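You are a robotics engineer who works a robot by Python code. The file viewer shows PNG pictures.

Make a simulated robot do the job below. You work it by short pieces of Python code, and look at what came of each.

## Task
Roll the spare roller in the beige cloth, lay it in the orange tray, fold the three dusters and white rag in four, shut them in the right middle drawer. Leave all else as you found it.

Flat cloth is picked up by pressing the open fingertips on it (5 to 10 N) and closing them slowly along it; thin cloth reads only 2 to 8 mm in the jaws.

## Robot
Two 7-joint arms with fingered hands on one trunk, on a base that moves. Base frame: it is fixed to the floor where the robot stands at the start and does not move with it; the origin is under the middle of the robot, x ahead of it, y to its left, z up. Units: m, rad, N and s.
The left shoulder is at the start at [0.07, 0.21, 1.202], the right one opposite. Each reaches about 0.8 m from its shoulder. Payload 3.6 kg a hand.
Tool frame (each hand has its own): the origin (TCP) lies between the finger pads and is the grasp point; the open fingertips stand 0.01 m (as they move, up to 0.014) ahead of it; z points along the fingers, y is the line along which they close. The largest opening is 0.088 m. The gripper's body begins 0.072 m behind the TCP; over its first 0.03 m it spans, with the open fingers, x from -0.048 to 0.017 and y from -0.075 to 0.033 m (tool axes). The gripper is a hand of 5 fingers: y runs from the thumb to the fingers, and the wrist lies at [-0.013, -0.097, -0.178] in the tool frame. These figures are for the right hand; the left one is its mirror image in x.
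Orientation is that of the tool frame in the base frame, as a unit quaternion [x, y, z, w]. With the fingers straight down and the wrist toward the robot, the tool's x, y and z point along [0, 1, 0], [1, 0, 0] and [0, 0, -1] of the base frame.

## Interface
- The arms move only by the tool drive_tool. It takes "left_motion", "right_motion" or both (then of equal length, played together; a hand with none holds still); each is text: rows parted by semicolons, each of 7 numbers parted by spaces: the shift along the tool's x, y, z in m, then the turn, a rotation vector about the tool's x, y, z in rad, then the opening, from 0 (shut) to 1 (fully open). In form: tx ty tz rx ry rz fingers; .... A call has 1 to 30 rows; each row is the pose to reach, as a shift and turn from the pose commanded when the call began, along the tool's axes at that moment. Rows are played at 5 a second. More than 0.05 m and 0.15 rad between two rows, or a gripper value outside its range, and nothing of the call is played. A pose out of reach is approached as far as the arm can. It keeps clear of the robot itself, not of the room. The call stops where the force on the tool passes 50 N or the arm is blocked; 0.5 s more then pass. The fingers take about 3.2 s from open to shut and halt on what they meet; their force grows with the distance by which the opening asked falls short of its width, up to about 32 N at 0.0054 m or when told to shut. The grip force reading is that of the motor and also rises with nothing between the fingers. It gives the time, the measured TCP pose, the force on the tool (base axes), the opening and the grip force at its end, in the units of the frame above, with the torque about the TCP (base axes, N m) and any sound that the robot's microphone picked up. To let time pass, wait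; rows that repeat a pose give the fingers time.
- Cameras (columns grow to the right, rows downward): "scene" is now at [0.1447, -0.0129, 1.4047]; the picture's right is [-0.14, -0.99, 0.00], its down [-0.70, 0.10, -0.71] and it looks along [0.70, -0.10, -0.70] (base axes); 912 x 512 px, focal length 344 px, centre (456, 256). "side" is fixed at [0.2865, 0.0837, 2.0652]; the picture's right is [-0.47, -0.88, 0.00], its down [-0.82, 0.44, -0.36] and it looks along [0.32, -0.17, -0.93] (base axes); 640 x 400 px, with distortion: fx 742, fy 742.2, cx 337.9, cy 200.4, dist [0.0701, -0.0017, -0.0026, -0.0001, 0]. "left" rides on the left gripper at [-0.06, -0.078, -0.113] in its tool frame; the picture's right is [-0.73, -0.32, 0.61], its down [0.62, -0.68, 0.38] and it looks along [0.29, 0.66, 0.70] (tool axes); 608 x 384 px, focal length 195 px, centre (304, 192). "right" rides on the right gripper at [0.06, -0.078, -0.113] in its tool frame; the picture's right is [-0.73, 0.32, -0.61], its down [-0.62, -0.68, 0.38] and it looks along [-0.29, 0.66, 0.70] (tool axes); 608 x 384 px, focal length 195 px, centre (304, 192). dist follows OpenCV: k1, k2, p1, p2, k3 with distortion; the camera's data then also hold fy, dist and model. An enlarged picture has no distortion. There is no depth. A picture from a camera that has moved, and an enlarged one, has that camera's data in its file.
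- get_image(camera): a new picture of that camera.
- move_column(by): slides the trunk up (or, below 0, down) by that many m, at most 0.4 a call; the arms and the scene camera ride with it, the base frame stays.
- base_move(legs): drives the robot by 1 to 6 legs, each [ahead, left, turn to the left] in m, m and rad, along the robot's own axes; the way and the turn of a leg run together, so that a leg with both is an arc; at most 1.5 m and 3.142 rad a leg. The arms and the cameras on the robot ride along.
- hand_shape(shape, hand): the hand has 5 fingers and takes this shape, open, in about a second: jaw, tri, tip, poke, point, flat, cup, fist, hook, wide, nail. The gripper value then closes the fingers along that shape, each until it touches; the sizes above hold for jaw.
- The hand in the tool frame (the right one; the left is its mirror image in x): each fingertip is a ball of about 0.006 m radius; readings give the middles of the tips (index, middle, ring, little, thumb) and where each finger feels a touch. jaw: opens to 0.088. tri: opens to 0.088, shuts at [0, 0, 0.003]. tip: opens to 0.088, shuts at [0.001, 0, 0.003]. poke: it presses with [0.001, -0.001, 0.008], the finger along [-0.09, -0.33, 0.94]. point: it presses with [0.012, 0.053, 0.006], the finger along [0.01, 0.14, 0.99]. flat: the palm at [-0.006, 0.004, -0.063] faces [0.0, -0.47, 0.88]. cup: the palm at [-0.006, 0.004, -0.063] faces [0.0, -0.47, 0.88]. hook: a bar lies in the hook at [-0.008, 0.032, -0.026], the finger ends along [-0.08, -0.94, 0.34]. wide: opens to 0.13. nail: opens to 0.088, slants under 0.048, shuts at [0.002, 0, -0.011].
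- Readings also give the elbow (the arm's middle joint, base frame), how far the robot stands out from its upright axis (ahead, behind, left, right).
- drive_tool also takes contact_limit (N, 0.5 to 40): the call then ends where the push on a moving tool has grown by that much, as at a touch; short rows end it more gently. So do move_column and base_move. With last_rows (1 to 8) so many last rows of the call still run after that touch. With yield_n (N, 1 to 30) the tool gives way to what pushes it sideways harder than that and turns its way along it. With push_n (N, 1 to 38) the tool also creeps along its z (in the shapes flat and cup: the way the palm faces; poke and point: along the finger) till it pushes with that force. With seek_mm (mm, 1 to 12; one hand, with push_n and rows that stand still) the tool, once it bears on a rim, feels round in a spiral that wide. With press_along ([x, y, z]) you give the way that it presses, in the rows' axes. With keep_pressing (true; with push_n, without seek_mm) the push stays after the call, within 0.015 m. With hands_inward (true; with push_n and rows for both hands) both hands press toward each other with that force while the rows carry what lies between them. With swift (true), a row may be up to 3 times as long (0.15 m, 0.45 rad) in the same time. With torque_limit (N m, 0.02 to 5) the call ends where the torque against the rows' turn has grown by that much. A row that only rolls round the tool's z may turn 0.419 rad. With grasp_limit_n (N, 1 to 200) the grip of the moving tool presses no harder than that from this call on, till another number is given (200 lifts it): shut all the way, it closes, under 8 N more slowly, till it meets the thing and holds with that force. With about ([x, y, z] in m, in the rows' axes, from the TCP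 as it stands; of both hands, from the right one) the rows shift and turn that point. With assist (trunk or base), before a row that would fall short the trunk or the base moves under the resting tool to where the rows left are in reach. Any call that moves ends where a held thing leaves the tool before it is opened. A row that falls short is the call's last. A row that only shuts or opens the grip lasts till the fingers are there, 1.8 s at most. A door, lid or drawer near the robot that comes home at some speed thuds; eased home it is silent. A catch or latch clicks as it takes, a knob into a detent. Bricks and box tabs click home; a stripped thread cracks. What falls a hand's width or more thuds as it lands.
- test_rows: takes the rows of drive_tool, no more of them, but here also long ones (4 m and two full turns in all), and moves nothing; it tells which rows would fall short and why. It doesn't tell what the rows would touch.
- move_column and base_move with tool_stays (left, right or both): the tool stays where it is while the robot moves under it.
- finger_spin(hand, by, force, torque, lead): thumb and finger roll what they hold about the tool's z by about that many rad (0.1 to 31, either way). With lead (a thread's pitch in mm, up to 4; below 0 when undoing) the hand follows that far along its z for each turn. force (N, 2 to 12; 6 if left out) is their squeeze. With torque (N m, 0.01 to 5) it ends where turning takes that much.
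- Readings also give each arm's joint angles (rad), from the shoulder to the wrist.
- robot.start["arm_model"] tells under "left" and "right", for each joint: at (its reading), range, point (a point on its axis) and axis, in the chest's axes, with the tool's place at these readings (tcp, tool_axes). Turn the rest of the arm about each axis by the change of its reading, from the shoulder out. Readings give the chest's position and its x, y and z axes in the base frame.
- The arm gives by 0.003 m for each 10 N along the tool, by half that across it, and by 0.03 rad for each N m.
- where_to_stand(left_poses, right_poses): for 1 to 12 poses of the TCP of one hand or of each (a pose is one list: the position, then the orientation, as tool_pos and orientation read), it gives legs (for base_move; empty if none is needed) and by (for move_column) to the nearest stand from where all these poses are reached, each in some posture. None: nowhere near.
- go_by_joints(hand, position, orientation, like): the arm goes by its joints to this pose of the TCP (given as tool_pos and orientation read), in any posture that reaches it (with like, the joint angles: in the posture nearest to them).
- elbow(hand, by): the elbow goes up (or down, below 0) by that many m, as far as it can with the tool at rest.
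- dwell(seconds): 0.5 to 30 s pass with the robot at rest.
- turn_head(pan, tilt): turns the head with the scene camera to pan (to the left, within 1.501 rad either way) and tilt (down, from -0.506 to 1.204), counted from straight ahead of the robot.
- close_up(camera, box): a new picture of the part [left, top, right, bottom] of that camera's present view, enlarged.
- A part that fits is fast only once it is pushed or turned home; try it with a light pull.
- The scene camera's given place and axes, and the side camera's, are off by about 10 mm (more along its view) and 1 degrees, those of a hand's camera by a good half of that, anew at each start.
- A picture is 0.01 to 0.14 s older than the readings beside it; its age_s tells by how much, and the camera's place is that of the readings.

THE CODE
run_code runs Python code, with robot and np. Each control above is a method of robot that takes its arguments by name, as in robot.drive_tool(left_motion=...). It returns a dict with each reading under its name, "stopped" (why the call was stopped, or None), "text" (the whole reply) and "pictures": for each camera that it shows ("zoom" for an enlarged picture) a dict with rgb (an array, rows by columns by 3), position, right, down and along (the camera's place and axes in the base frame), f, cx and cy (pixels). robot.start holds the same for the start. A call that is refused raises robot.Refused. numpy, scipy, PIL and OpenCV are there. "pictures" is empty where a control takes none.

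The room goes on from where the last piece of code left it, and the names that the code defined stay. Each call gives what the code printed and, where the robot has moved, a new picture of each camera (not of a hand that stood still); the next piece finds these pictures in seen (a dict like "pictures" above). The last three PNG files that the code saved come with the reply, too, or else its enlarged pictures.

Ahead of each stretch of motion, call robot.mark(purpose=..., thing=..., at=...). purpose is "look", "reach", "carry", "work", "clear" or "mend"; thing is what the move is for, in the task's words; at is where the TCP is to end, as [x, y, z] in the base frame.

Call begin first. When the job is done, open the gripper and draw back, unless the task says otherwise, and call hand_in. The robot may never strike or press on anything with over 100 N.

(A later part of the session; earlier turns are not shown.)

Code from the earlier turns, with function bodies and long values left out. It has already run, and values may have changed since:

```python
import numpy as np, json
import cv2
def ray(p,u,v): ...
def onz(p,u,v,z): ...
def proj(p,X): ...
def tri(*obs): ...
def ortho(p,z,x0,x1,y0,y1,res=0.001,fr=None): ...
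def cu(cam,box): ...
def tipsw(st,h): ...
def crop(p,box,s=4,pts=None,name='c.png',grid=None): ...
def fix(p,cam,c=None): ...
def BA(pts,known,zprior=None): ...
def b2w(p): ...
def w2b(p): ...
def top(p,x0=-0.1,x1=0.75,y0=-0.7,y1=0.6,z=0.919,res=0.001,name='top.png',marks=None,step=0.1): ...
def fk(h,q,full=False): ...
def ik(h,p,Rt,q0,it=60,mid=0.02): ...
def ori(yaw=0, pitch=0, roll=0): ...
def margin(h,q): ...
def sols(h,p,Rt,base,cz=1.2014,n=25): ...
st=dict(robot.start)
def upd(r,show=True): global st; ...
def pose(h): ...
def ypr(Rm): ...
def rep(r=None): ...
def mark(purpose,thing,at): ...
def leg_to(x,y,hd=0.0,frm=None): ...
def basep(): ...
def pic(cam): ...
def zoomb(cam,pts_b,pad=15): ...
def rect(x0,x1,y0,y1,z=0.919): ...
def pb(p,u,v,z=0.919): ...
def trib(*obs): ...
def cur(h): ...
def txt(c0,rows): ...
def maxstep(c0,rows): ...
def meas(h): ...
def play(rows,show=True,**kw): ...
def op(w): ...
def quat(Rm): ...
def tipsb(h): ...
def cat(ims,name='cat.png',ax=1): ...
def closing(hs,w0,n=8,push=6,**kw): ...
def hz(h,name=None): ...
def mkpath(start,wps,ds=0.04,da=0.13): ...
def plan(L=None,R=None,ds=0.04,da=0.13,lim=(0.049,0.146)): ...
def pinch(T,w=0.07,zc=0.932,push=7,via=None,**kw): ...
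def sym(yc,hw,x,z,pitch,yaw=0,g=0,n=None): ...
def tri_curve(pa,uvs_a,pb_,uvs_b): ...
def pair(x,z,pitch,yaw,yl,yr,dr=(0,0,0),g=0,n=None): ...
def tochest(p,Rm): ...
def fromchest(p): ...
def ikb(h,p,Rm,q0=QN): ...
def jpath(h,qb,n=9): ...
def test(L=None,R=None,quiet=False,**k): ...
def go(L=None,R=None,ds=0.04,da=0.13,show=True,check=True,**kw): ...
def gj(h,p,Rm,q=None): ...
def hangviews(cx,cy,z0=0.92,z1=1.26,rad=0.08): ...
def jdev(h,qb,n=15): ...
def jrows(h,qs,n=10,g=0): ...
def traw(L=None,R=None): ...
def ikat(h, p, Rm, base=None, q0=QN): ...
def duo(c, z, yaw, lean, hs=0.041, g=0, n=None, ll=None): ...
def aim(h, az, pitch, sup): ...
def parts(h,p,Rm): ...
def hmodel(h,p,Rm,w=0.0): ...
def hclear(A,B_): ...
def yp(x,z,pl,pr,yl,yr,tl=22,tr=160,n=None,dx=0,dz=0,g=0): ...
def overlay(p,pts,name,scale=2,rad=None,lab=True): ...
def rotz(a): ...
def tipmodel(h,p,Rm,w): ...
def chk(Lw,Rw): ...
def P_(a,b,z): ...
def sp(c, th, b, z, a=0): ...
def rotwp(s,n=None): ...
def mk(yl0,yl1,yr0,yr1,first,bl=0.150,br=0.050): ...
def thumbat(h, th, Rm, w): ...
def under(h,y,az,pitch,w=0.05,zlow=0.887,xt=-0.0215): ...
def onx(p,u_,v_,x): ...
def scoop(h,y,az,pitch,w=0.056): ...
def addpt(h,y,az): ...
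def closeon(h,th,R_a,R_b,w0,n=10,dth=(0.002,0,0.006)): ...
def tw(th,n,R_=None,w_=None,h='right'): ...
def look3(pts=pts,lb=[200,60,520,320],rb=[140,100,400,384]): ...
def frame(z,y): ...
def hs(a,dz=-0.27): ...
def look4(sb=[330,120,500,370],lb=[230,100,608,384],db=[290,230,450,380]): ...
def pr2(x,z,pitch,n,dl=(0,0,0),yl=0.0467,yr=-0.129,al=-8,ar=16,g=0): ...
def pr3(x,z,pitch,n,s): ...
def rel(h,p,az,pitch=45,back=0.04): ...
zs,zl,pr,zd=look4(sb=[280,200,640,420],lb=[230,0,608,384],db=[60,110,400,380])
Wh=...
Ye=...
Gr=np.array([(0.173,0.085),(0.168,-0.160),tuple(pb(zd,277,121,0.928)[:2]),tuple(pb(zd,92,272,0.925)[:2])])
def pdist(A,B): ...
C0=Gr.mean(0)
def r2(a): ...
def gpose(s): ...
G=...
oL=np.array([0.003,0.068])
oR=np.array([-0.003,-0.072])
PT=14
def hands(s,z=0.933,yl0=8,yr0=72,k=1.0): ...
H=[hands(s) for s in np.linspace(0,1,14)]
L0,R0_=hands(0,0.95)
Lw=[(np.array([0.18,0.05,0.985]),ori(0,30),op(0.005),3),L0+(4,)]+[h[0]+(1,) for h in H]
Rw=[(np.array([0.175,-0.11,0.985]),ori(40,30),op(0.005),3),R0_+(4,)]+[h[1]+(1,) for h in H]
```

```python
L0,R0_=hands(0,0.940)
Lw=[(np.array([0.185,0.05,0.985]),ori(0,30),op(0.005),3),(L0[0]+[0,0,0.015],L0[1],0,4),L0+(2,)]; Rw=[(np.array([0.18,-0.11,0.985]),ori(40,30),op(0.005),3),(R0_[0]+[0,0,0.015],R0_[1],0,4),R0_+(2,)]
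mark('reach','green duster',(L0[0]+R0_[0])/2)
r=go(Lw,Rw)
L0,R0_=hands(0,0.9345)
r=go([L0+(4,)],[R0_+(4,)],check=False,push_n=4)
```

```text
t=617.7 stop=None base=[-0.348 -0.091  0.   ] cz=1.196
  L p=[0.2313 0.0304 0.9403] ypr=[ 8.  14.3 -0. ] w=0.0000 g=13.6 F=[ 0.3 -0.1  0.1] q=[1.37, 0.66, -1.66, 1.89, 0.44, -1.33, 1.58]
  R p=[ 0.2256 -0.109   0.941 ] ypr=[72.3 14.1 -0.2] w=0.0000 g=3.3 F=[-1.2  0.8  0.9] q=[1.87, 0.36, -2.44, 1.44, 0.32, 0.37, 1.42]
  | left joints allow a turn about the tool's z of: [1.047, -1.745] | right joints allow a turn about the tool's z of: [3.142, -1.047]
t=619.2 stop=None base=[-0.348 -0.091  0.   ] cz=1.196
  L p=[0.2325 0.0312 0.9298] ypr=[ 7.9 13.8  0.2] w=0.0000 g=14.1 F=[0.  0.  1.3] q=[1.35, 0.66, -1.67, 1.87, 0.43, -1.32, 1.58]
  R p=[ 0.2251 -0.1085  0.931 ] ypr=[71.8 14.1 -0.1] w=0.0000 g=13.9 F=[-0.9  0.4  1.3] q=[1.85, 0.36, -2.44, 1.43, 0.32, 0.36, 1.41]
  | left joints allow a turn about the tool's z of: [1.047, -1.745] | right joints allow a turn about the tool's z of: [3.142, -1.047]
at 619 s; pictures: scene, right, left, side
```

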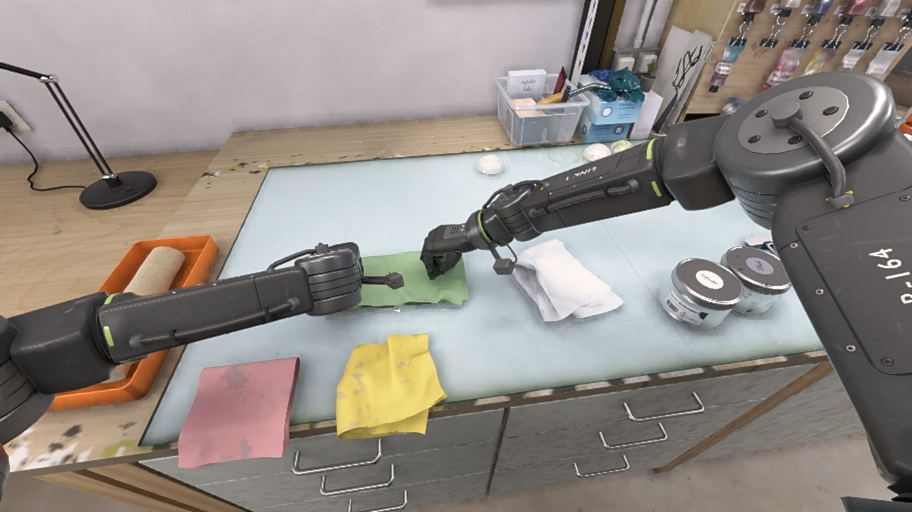

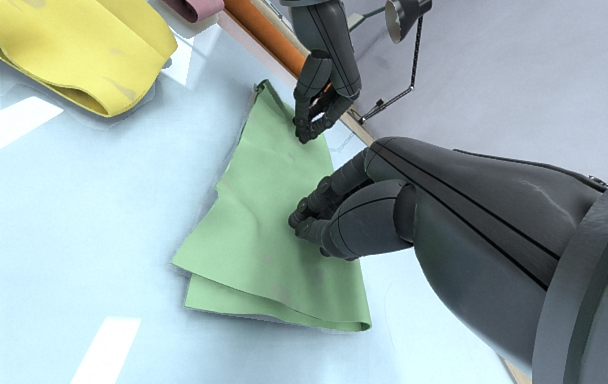

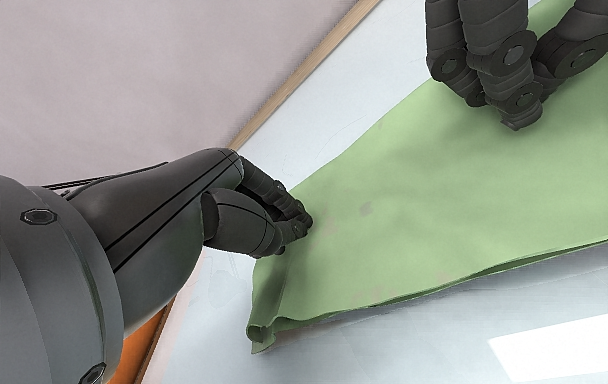

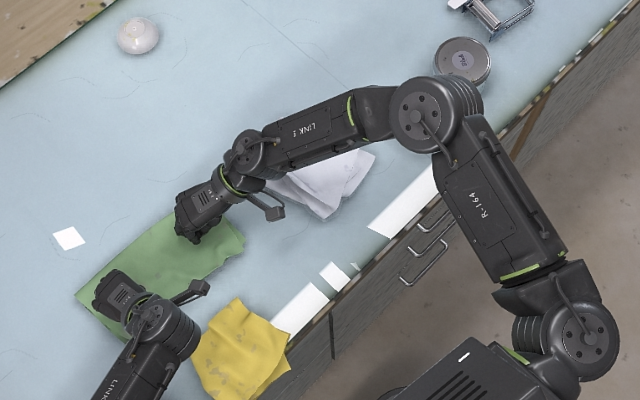

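```python
ss=np.linspace(0,1,17)[1:]
H=[hands(s,0.9305) for s in ss]
Lw=[h[0]+(1,) for h in H]; Rw=[h[1]+(1,) for h in H]
mark('work','green duster',(Lw[-1][0]+Rw[-1][0])/2)
r=go(Lw,Rw,push_n=3.5)
zs,zl,pr,zd=look4(sb=[330,200,640,420],lb=[230,100,608,384],db=[130,110,400,380])
```

```text
t=623.0 stop=None base=[-0.349 -0.091  0.   ] cz=1.196
  L p=[ 0.266  -0.1682  0.932 ] ypr=[-79.9  14.2   0.3] w=0.0000 g=13.9 F=[-0.4  0.2 -1.2] q=[1.31, 0.16, -1.45, 0.89, 2.03, -0.83, -0.99]
  R p=[ 0.1265 -0.1668  0.9296] ypr=[-15.8  14.2  -0.3] w=0.0000 g=14.0 F=[ 0.5  1.5 11.6] q=[1.9, 0.26, -2.33, 2.15, 0.73, -1.44, 2.42]
  | left joints allow a turn about the tool's z of: [0.349, -0.349] | right joints allow a turn about the tool's z of: [0.873, -1.396]
at 623 s; pictures: scene, right, left, side, a.png, b.png, c.png
```

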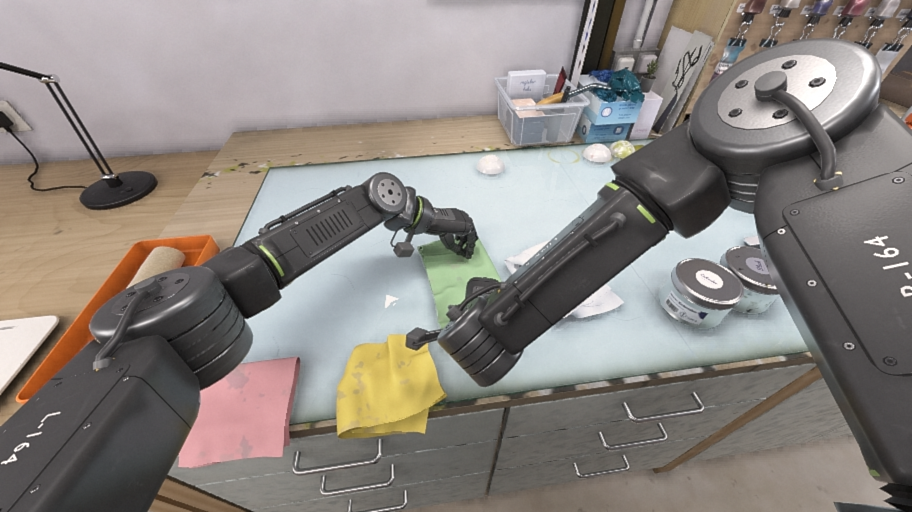

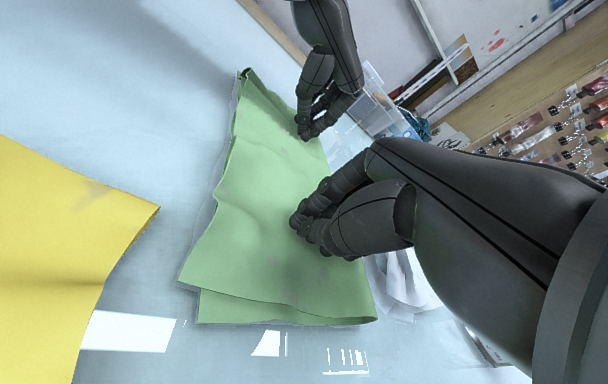

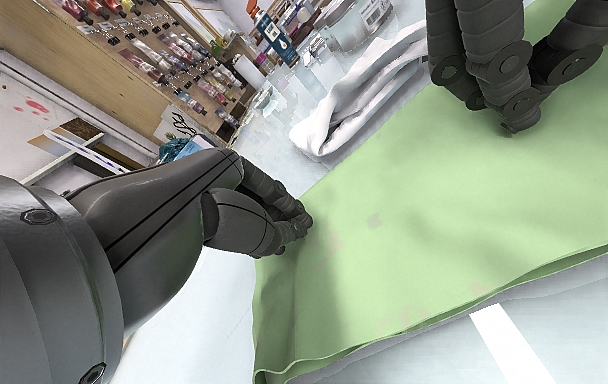

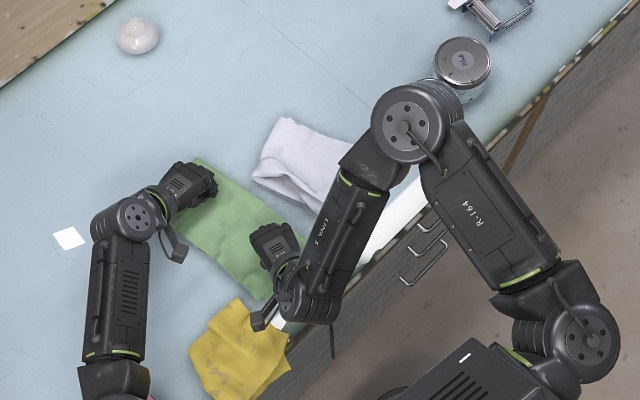

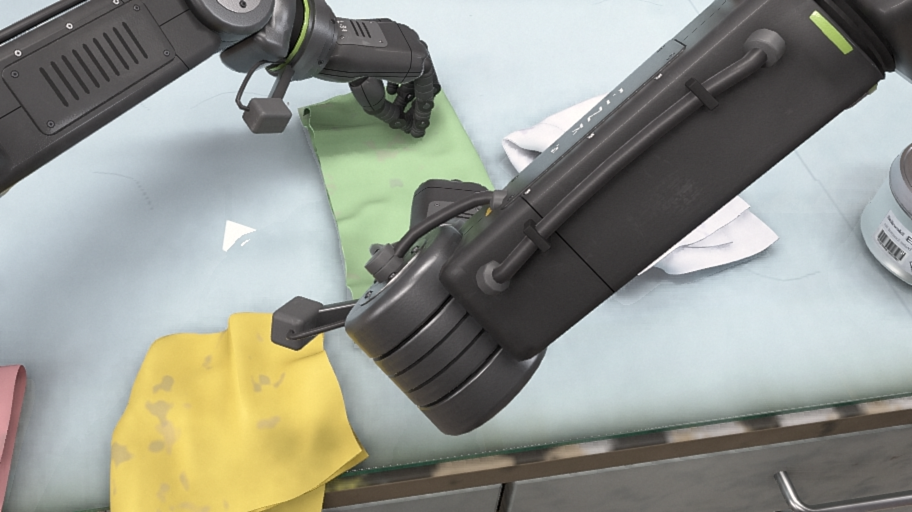

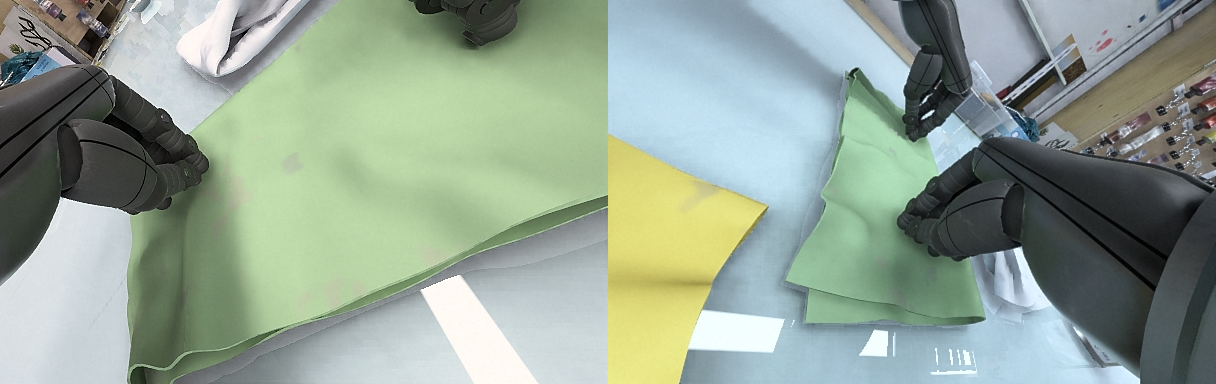

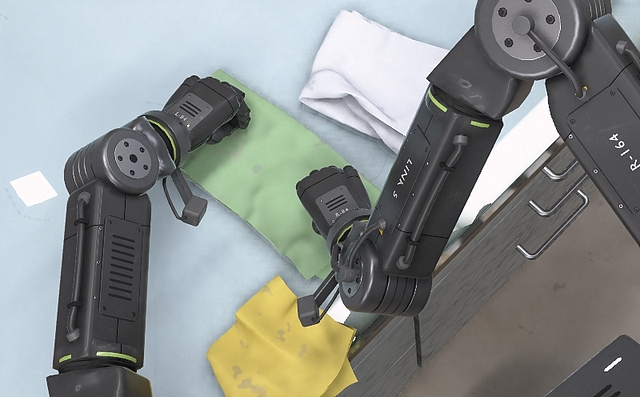

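```python
pr=pic('right')
print([pb(pr,u,v,z).round(4) for u,v,z in [(178,282,0.924),(198,323,0.921),(376,319,0.924)]])
pL,RL=pose('left'); pR,RR=pose('right')
Lw=[(pL+[0,0.002,0.03],ori(-78,16),0,2),(np.array([0.20,-0.08,1.0]),ori(-50,35),op(0.02),5),(np.array([0.085,-0.06,1.0]),ori(-25,55),op(0.056),6)]
Rw=[(pR+[0,0,0.001],RR,0,2),(pR+[0,0,0.001],RR,0,5),(pR+[0,0,0.001],RR,0,6)]
print(test(Lw,Rw),chk(Lw,Rw))
print([round(hclear(hmodel('left',a[0],a[1],a[2]*0.088),hmodel('right',pR,RR)),3) for a in plan(Lw,None)['left']])
```

```text
[array([ 0.0801, -0.1028,  0.924 ]), array([ 0.0683, -0.1155,  0.921 ]), array([ 0.0817, -0.2414,  0.924 ])]
13 rows: every row is in reach
True (13, np.float64(0.122), np.float64(0.143), np.float64(0.01), 11)
[np.float64(0.081), np.float64(0.086), np.float64(0.09), np.float64(0.079), np.float64(0.059), np.float64(0.043), np.float64(0.029), np.float64(0.017), np.float64(0.014), np.float64(0.026), np.float64(0.016), np.float64(0.011), np.float64(0.01)]
at 623 s; pictures: scene, side
```

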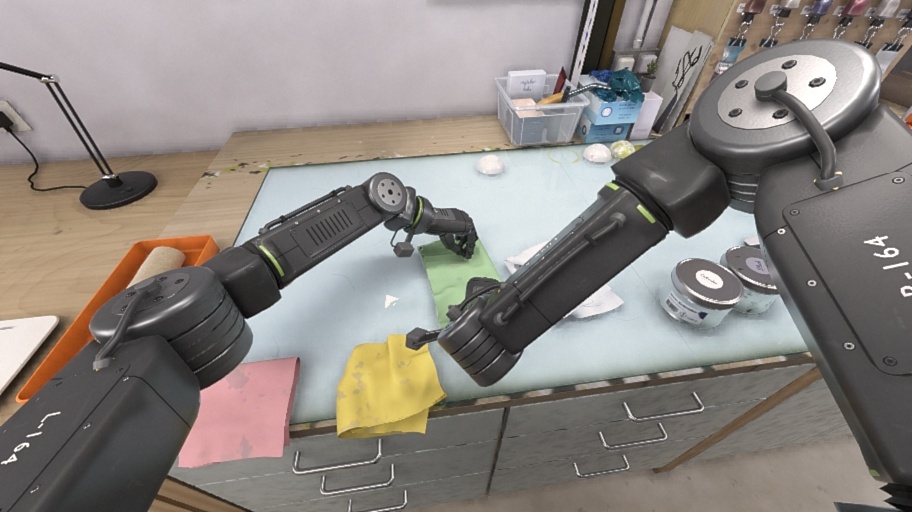

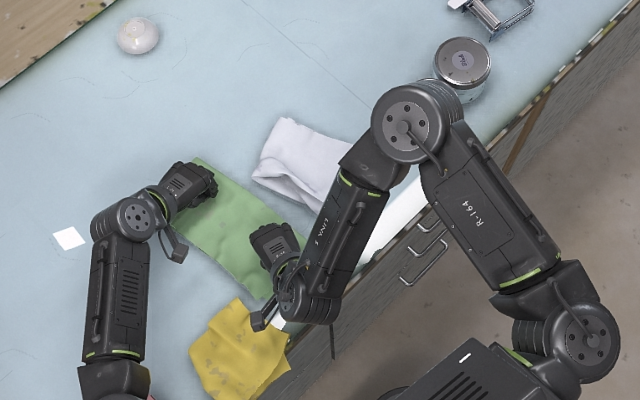

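```python
Lw=[(pL+[0,0.002,0.03],ori(-78,16),0,2),(np.array([0.21,-0.06,1.0]),ori(-50,35),op(0.02),5),(np.array([0.085,-0.025,1.0]),ori(-25,55),op(0.056),6)]
print(chk(Lw,Rw))
mark('clear','green duster',Lw[-1][0])
r=go(Lw,Rw)
b=basep()
mark('carry','green duster',pR+[-0.105,-0.012,0])
upd(robot.base_move(legs=[leg_to(b[0]-0.105,b[1]-0.012)]),False); rep()
zs,zl,pr,zd=look4(sb=[330,200,640,420],lb=[230,100,608,384],db=[180,150,400,380])
```

```text
(13, np.float64(0.141), np.float64(0.163), np.float64(0.033), 12)
t=627.0 stop=None base=[-0.35 -0.09  0.  ] cz=1.196
  L p=[ 0.0854 -0.0247  1.    ] ypr=[-24.9  55.   -0.2] w=0.0577 g=0.0 F=[-1.8  0.5  0.1] q=[0.01, 0.69, -0.67, 2.44, -0.57, -0.64, 1.02]
  R p=[ 0.1263 -0.1665  0.9298] ypr=[-15.8  14.2  -0.4] w=0.0000 g=13.7 F=[-0.1 -0.6  9. ] q=[1.92, 0.23, -2.35, 2.15, 0.75, -1.42, 2.44]
  | left joints allow a turn about the tool's z of: [1.92, -1.222] | right joints allow a turn about the tool's z of: [0.873, -1.396]
t=628.7 stop=None base=[-0.457 -0.102  0.   ] cz=1.196
  L p=[-0.0213 -0.0368  1.0005] ypr=[-24.7  55.   -0.2] w=0.0577 g=0.0 F=[-1.5  0.5 -0.6] q=[0.01, 0.69, -0.67, 2.44, -0.57, -0.64, 1.02]
  R p=[ 0.0203 -0.1782  0.9295] ypr=[-15.8  14.   -0.3] w=0.0000 g=14.1 F=[ 0.5 -0.1  8.9] q=[1.92, 0.23, -2.35, 2.15, 0.75, -1.41, 2.44]
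at 629 s; pictures: scene, right, left, side, a.png, b.png, c.png
```

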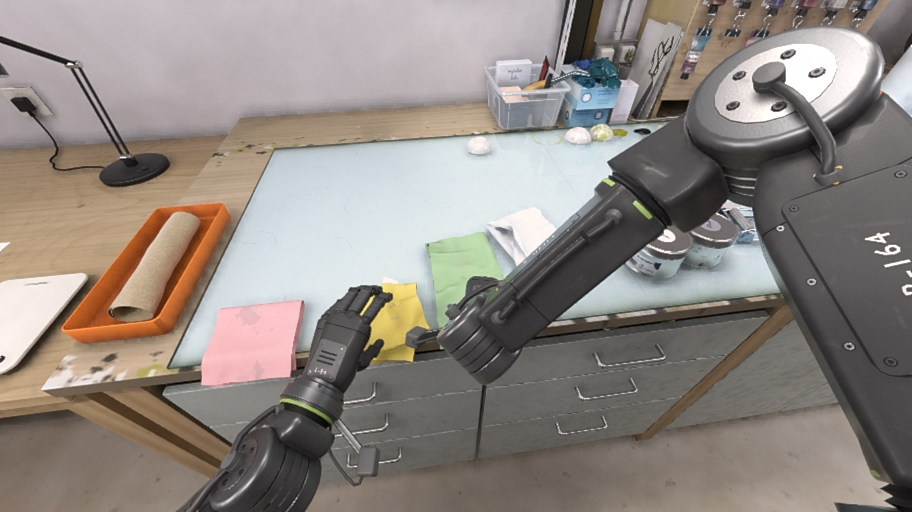

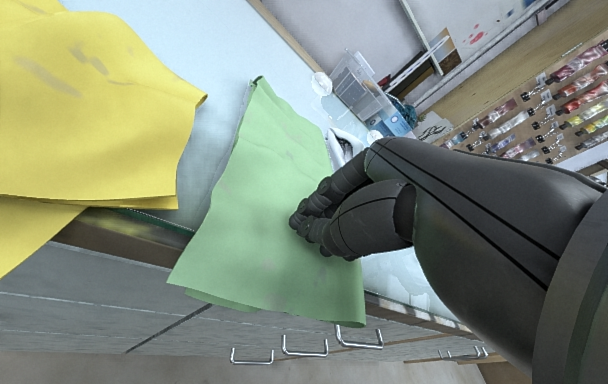

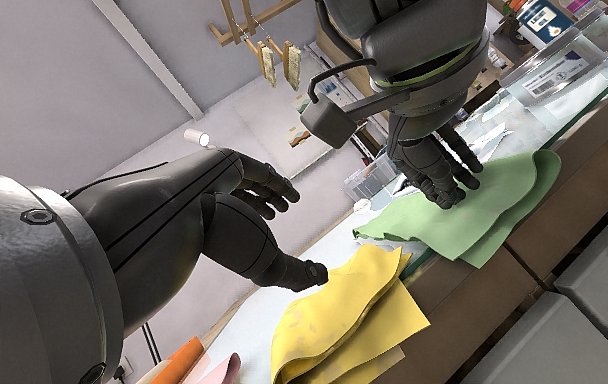

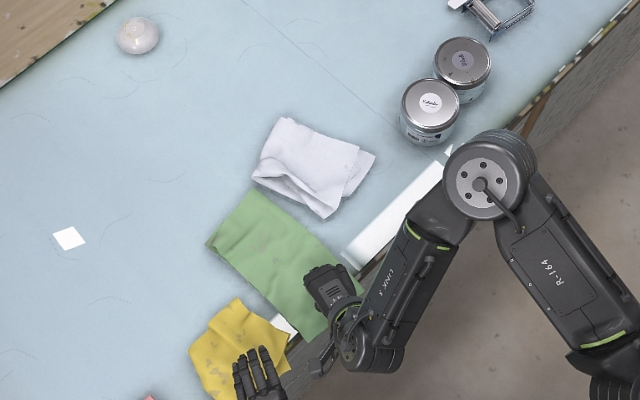

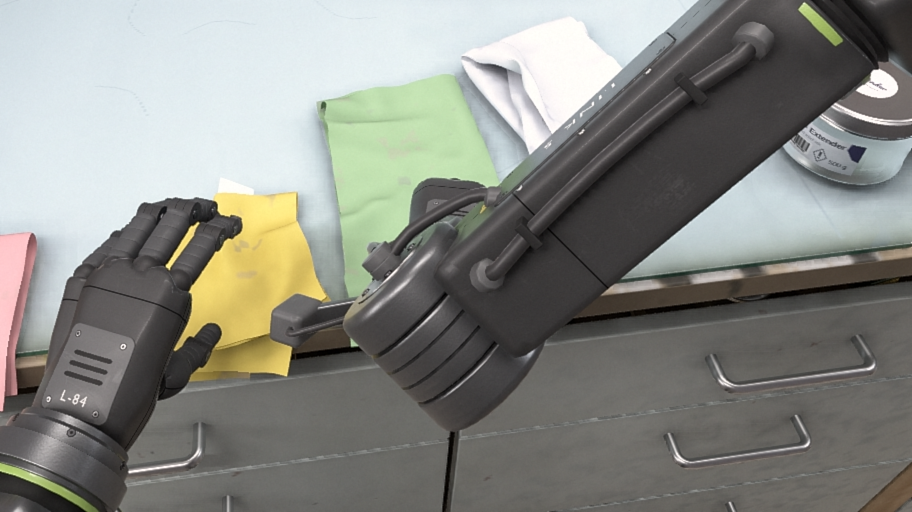

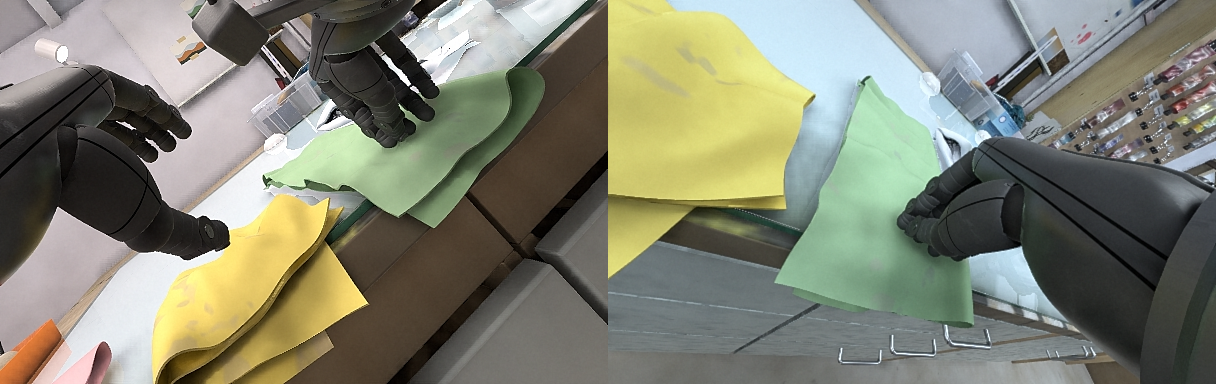

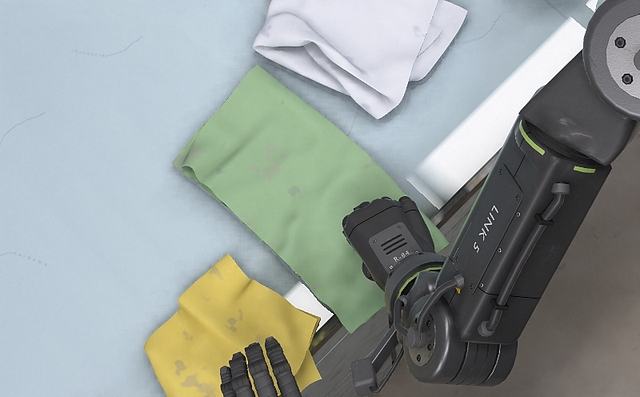

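```python
pl=pic('left'); pr=pic('right')
print('up L',trib((zl,399,218),(pr,166,282)),'low L',trib((zl,433,228),(pr,185,293)),'crease',trib((zl,530,68),(pr,365,323)))
print('upper',tri_curve(zl,[(430,187),(460,155),(490,135),(510,105)],pr,[(166,282),(210,294),(260,308),(310,317),(350,319),(365,323)]).round(4))
print('far',pb(zd,173,164,0.922).round(4),pb(zd,257,65,0.925).round(4))
```

```text
up L (array([-0.0226, -0.1125,  0.9127]), [0.0, 0.0]) low L (array([-0.0206, -0.1249,  0.8961]), [0.0002, 0.0002]) crease (array([-0.0284, -0.2336,  0.9266]), [0.0003, 0.0003])
upper [[-0.0251 -0.1366  0.9148  0.    ]
 [-0.0279 -0.161   0.9178  0.0001]
 [-0.0274 -0.1837  0.9145  0.0001]
 [-0.0264 -0.2081  0.9182  0.0001]]
far [ 0.2088 -0.1075  0.922 ] [ 0.2242 -0.2312  0.925 ]
at 629 s; pictures: none, as the robot has not moved
```

```python
print('lower',tri_curve(zl,[(445,213),(460,196),(475,180)],pr,[(185,293),(210,303),(235,309),(258,313)]).round(4))
print([onx(zl,u,v,x).round(4) for u,v in [(510,150),(535,115)] for x in (-0.025,-0.032)])
pR,RR=pose('right'); pL,RL=pose('left')
SL_=scoop('left',-0.146,-25,58); SR_=scoop('right',-0.216,25,58)
Lw=[(np.array([-0.035,-0.05,0.995]),ori(-25,56),op(0.056),2),(np.array([-0.06,-0.085,0.96]),ori(-25,58),op(0.056),5),(np.array([-0.06,-0.125,0.915]),ori(-25,58),op(0.056),3)]+SL_
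Rw=[(pR+[-0.002,-0.003,0.028],ori(-12,18),0,2),(np.array([-0.03,-0.22,0.99]),ori(20,48),op(0.045),5),(np.array([-0.06,-0.228,0.92]),ori(25,58),op(0.056),3)]+SR_
print(test(Lw,Rw),chk(Lw,Rw))
```

```text
lower [[-0.0236 -0.1339  0.8994  0.    ]
 [-0.0254 -0.146   0.9015  0.    ]
 [-0.0261 -0.1586  0.9024  0.    ]]
[array([-0.025 , -0.1886,  0.9003]), array([-0.032 , -0.1812,  0.9051]), array([-0.025 , -0.2168,  0.9043]), array([-0.032 , -0.2081,  0.9089])]
24 rows: right hand would fall short: row 5, 6, 7, 8, 9, 10, 11, 12, 13, 14, 15, 16, 17, 18, 19, 20, 21, 22, 23, 24 (row 5: joint 3, 6 at its end (1 is at the shoulder); short by 0.009 m and 0.105 rad; another posture of the arm reaches the last pose; with assist the robot looks for a place from which the rows are in reach)
False (24, np.float64(0.06), np.float64(0.154), np.float64(0.025), 1)
at 629 s; pictures: scene, side
```

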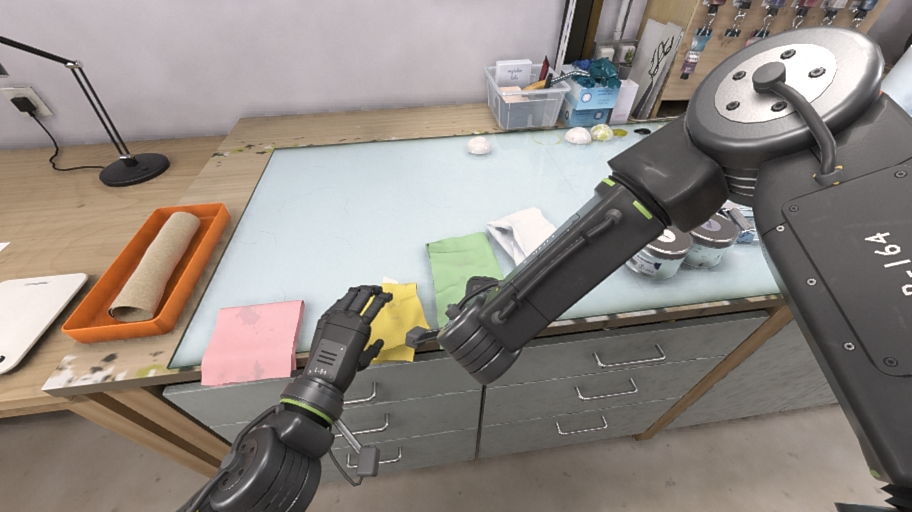

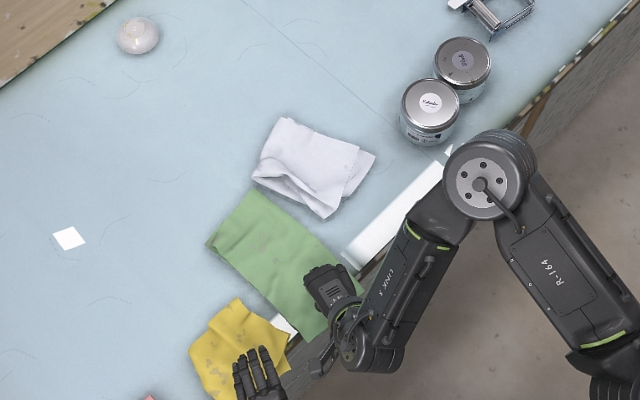

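```python
print(st['right_elbow'] if 'right_elbow' in st else [k for k in st if 'elbow' in k])
for name,Rw in [('yawfirst',[(pR+[-0.002,-0.003,0.028],ori(-10,15),0,2),(np.array([0.0,-0.21,0.99]),ori(30,22),op(0.02),5),(np.array([-0.03,-0.22,0.98]),ori(35,48),op(0.05),4),(np.array([-0.06,-0.228,0.92]),ori(25,58),op(0.056),3)]+SR_),
                ('yaw45',[(pR+[-0.002,-0.003,0.028],ori(-10,15),0,2),(np.array([0.0,-0.21,0.99]),ori(40,25),op(0.02),6),(np.array([-0.03,-0.22,0.98]),ori(45,55),op(0.05),4),(np.array([-0.06,-0.228,0.92]),ori(30,60),op(0.056),3)]+scoop('right',-0.216,30,58))]:
    print(name,test(None,Rw))
```

```text
[0.49, -0.228, 1.281]
28 rows: every row is in reach
yawfirst True
30 rows: every row is in reach
yaw45 True
at 629 s; pictures: scene, side
```

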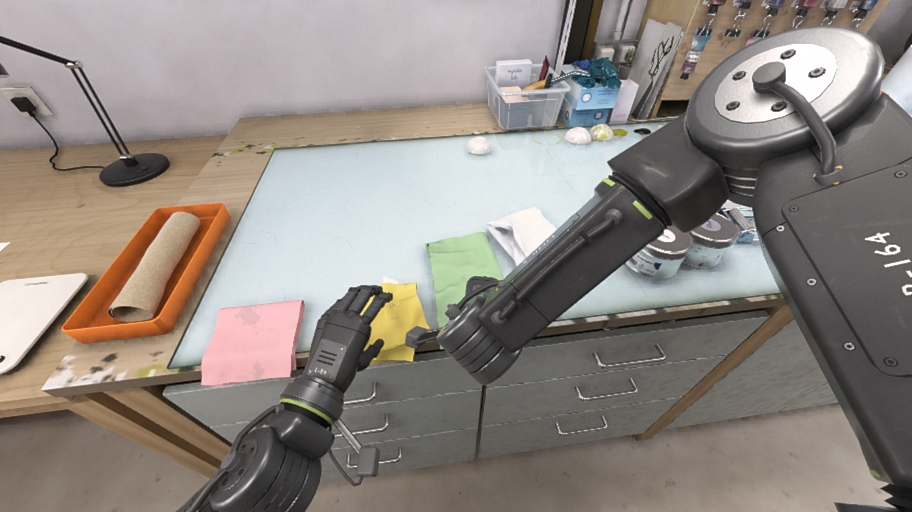

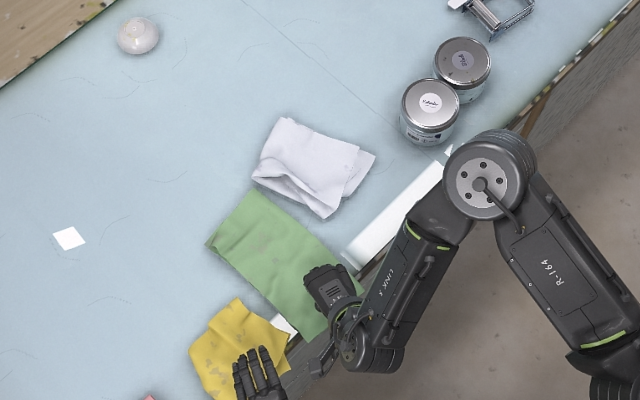

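```python
Rw=[(pR+[-0.002,-0.003,0.028],ori(-10,15),0,2),(np.array([0.0,-0.21,0.99]),ori(30,22),op(0.02),5),(np.array([-0.035,-0.22,0.98]),ori(35,48),op(0.05),4),(np.array([-0.06,-0.228,0.925]),ori(25,58),op(0.056),3),SR_[0]]
Lw=[(np.array([-0.025,-0.04,1.0]),ori(-25,55),op(0.056),2),(np.array([-0.045,-0.06,0.99]),ori(-25,56),op(0.056),5),(np.array([-0.06,-0.10,0.965]),ori(-25,58),op(0.056),4),(np.array([-0.06,-0.13,0.925]),ori(-25,58),op(0.056),3),SL_[0]]
print(chk(Lw,Rw))
mark('reach','green duster, near end',(SL_[-1][0]+SR_[-1][0])/2)
r=go(Lw,Rw)
zs,zl,zr,zd=look3([(-0.06,-0.28,0.89),(-0.06,-0.08,0.89),(0.08,-0.28,0.93),(0.08,-0.08,0.93)],lb=[220,100,520,300],rb=[90,100,390,300])
```

```text
(19, np.float64(0.079), np.float64(0.158), np.float64(0.036), 0)
t=634.4 stop=None base=[-0.457 -0.104  0.   ] cz=1.195
  L p=[-0.0246 -0.1411  0.9074] ypr=[-24.7  58.   -0.2] w=0.0577 g=0.0 F=[-1.7  0.5  0. ] q=[-0.16, 0.23, -0.73, 2.03, -1.23, -0.35, 1.25]
  R p=[-0.024  -0.2208  0.9061] ypr=[24.9 58.1  0.1] w=0.0540 g=0.1 F=[-0.5  0.9  3. ] q=[0.93, 1.02, -1.97, 2.16, -1.27, -1.15, 2.17]
  | left joints allow a turn about the tool's z of: [3.142, -0.524] | right joints allow a turn about the tool's z of: [1.92, -4.014]
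at 634 s; pictures: scene, right, left, side, a.png, b.png, c.png
```

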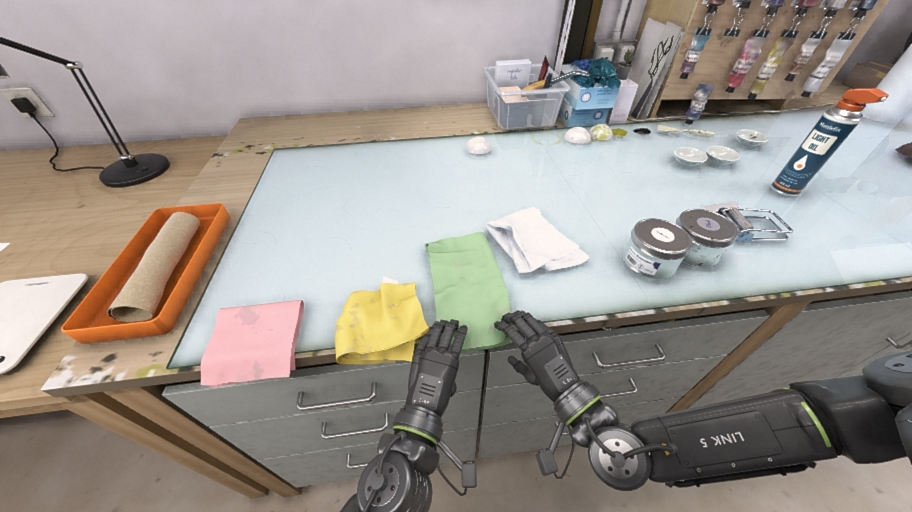

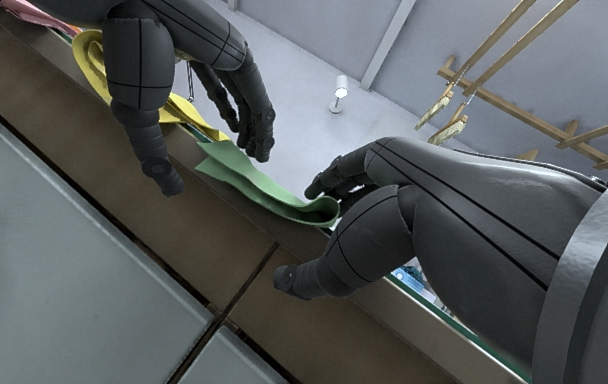

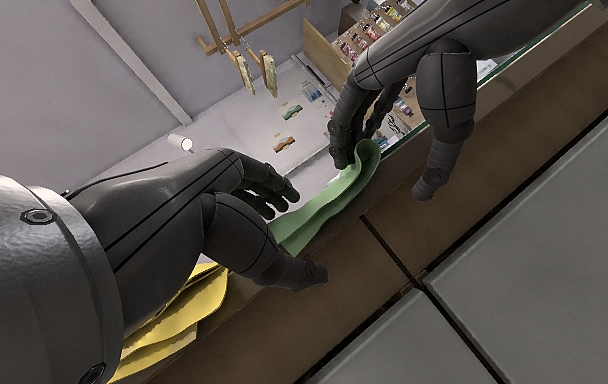

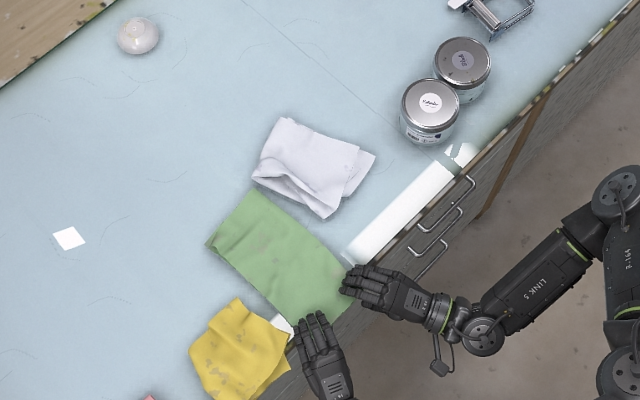

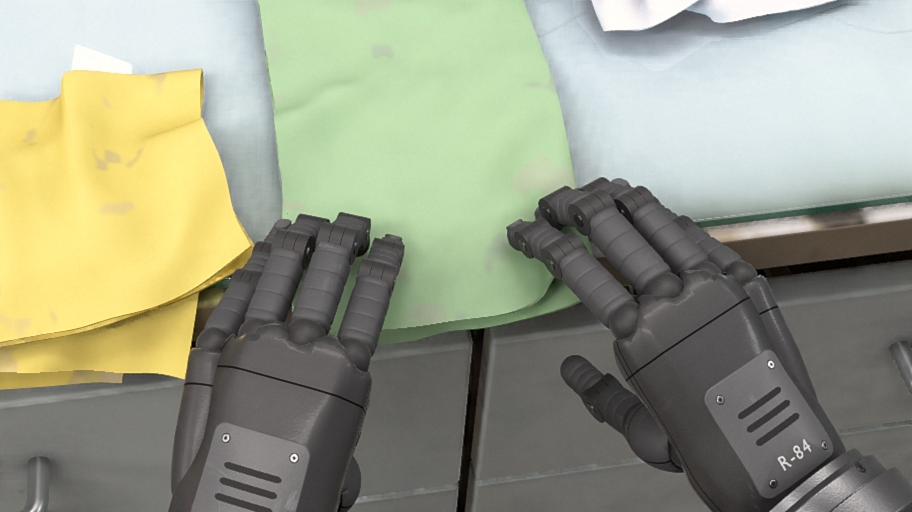

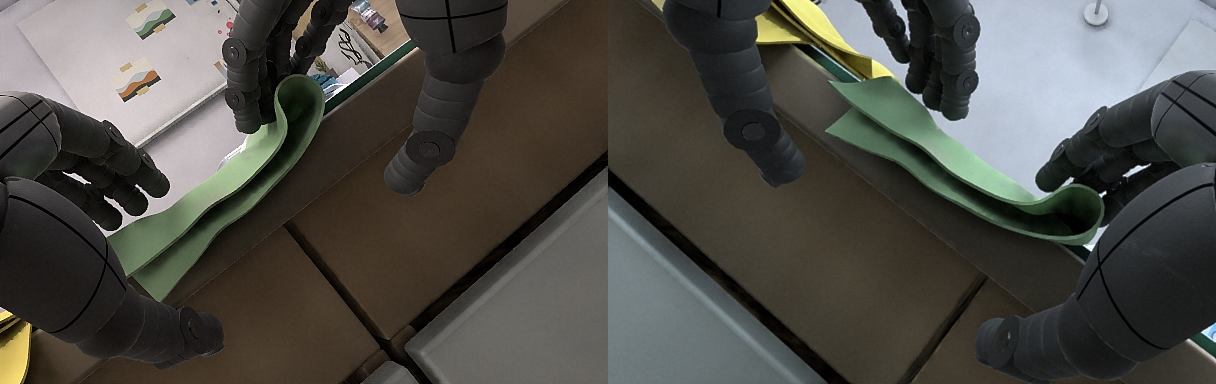

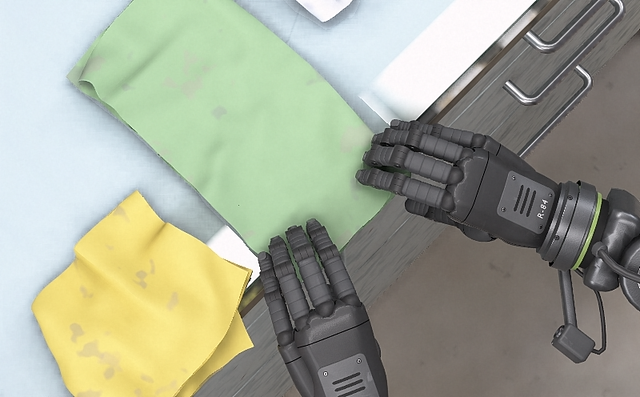

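```python
lowR=[(217,131),(250,147),(290,165),(325,188),(365,216),(410,234),(460,244),(490,232),(495,212)]
print('low',tri_curve(zr,lowR[:-1],zl,[(158,301),(185,272),(220,232),(255,205),(290,167),(315,130),(324,100),(312,80)]).round(4))
print('up',tri_curve(zr,[(222,81),(260,112),(300,140),(340,165),(380,192),(420,203),(450,190)],zl,[(128,277),(160,250),(200,215),(240,188),(270,155),(279,125),(276,95),(292,76)]).round(4))
print(tipsb('left').round(4)[[0,4]],tipsb('right').round(4)[[0,1,4]])
```

```text
low [[-0.024  -0.1267  0.8938  0.    ]
 [-0.0261 -0.1427  0.8967  0.    ]
 [-0.0297 -0.1614  0.9004  0.    ]
 [-0.0461 -0.1829  0.9014  0.    ]
 [-0.0187 -0.1931  0.902   0.    ]
 [-0.0224 -0.2115  0.9067  0.    ]
 [-0.0244 -0.2286  0.9146  0.    ]
 [-0.0232 -0.235   0.9249  0.    ]]
up [[-0.0953 -0.1694  0.9061  0.    ]
 [-0.0454 -0.1484  0.9085  0.    ]
 [-0.0187 -0.1527  0.9106  0.    ]
 [-0.054  -0.1847  0.9096  0.    ]
 [-0.031  -0.1946  0.912   0.    ]
 [-0.0223 -0.2075  0.9184  0.    ]
 [-0.0244 -0.2139  0.9286  0.0001]]
[[-0.0072 -0.1547  0.9344]
 [-0.0393 -0.1343  0.8749]] [[-0.0075 -0.2082  0.9335]
 [-0.0024 -0.2206  0.9328]
 [-0.0389 -0.228   0.8745]]
at 634 s; pictures: none, as the robot has not moved
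```

```python
RLs=ori(-25,58); RRs=ori(25,58); w=0.056
TL=[(-0.0135,-0.144,0.877,3),(-0.017,-0.144,0.8845,1),(-0.020,-0.144,0.890,1),(-0.0225,-0.144,0.898,1),(-0.023,-0.144,0.909,1),(-0.0205,-0.143,0.926,2),(-0.012,-0.142,0.932,2)]
TR=[(-0.026,-0.216,0.886,3),(-0.022,-0.214,0.891,1),(-0.020,-0.213,0.896,1),(-0.020,-0.213,0.902,1),(-0.020,-0.213,0.912,1),(-0.018,-0.213,0.926,2),(-0.0095,-0.213,0.932,2)]
Lw=[(thumbat('left',t[:3],RLs,w),RLs,op(w),t[3]) for t in TL]; Rw=[(thumbat('right',t[:3],RRs,w),RRs,op(w),t[3]) for t in TR]
print(chk(Lw,Rw))
r=go(Lw,Rw)
zs,zl,zr,zd=look3([(-0.06,-0.28,0.89),(-0.06,-0.08,0.89),(0.08,-0.28,0.93),(0.08,-0.08,0.93)],lb=[220,100,520,320],rb=[90,100,390,320])
```

```text
(11, np.float64(0.055), np.float64(0.073), np.float64(0.023), 6)
t=637.2 stop=None base=[-0.456 -0.104  0.   ] cz=1.195
  L p=[ 0.0028 -0.1497  0.9626] ypr=[-25.3  57.9  -0.1] w=0.0577 g=0.0 F=[-1.5  0.3 -0.2] q=[0.06, 0.28, -0.83, 2.12, -0.85, -0.55, 0.99]
  R p=[ 0.0056 -0.206   0.9629] ypr=[25.  58.1  0.2] w=0.0540 g=0.0 F=[-1.3  1.1  2.8] q=[1.03, 1.03, -1.87, 2.26, -1.06, -1.06, 2.04]
  | left joints allow a turn about the tool's z of: [2.618, -0.524] | right joints allow a turn about the tool's z of: [1.745, -1.745]
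at 637 s; pictures: scene, right, left, side, a.png, b.png, c.png
```

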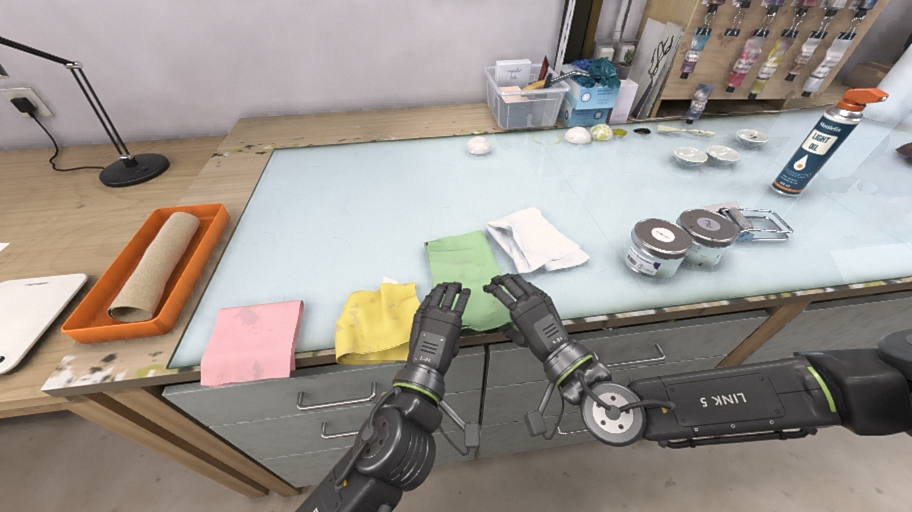

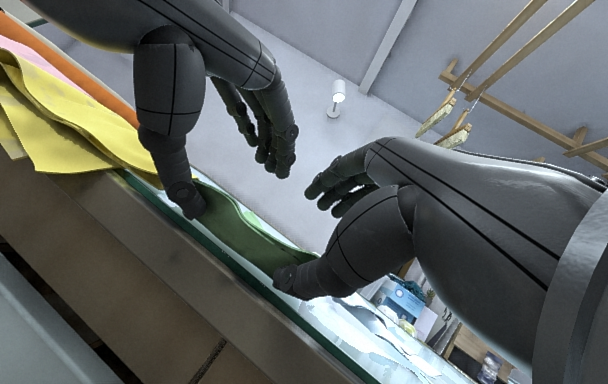

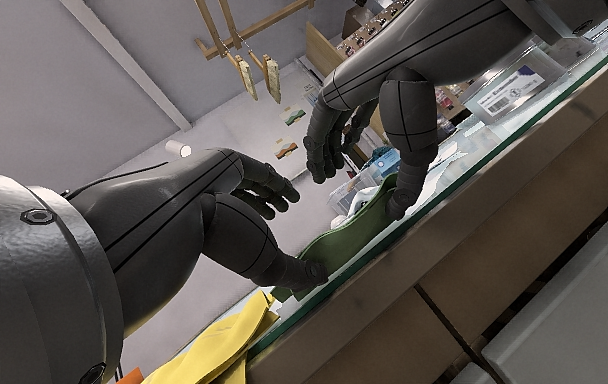

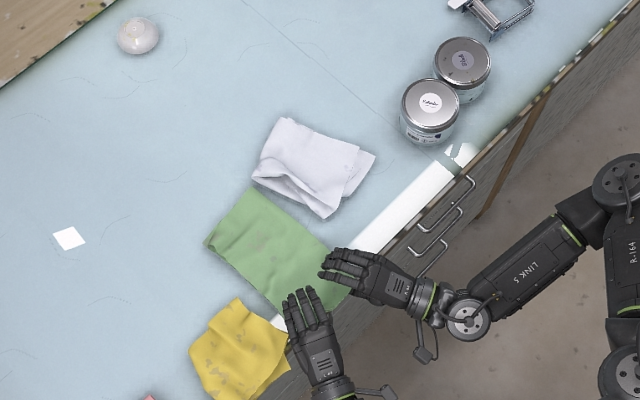

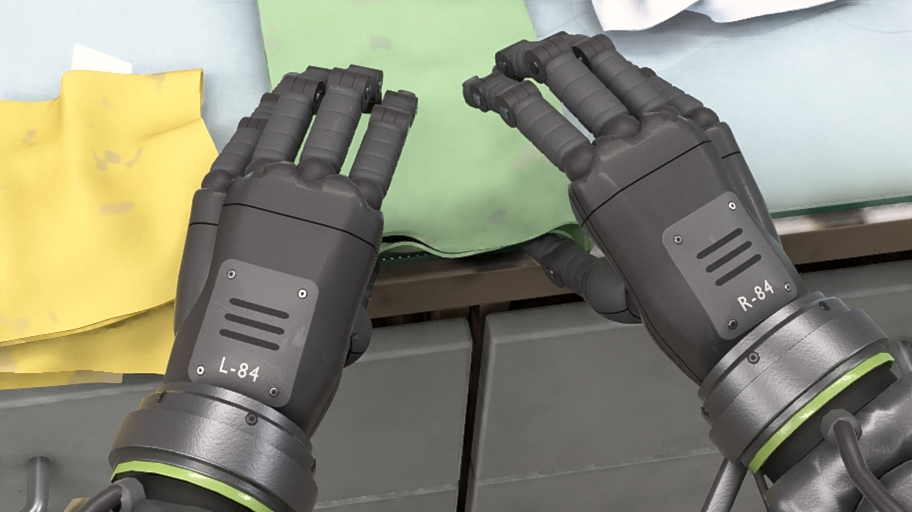

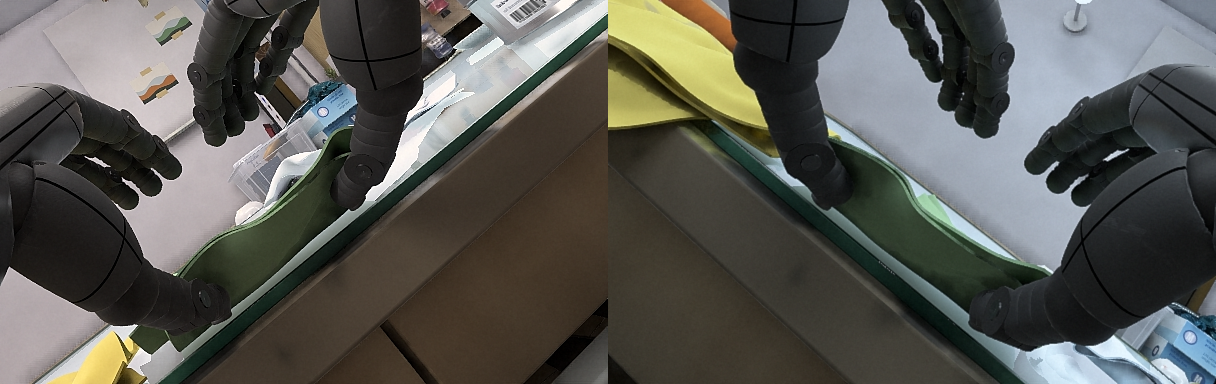

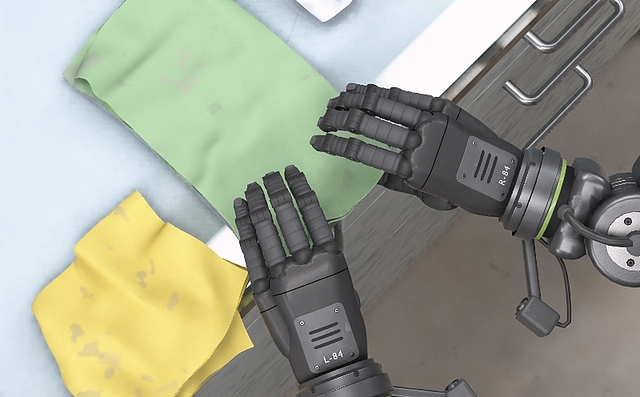

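```python
print(tri_curve(zs,[(395,235),(420,243),(450,252),(490,251),(530,238),(560,226)],zl,[(178,275),(205,245),(235,225),(265,210),(295,185),(320,155),(335,132)]).round(4))
print(tipsb('left')[4].round(4),tipsb('right')[4].round(4))
```

```text
[[-0.0108 -0.1552  0.9502  0.0001]
 [-0.0155 -0.1643  0.9497  0.    ]
 [-0.0198 -0.1753  0.9477  0.0001]
 [-0.0216 -0.1907  0.9476  0.    ]
 [-0.0198 -0.2066  0.9503  0.    ]
 [-0.0181 -0.2185  0.9535  0.0001]]
[-0.0119 -0.1428  0.9302] [-0.0092 -0.2132  0.9313]
at 637 s; pictures: none, as the robot has not moved
```

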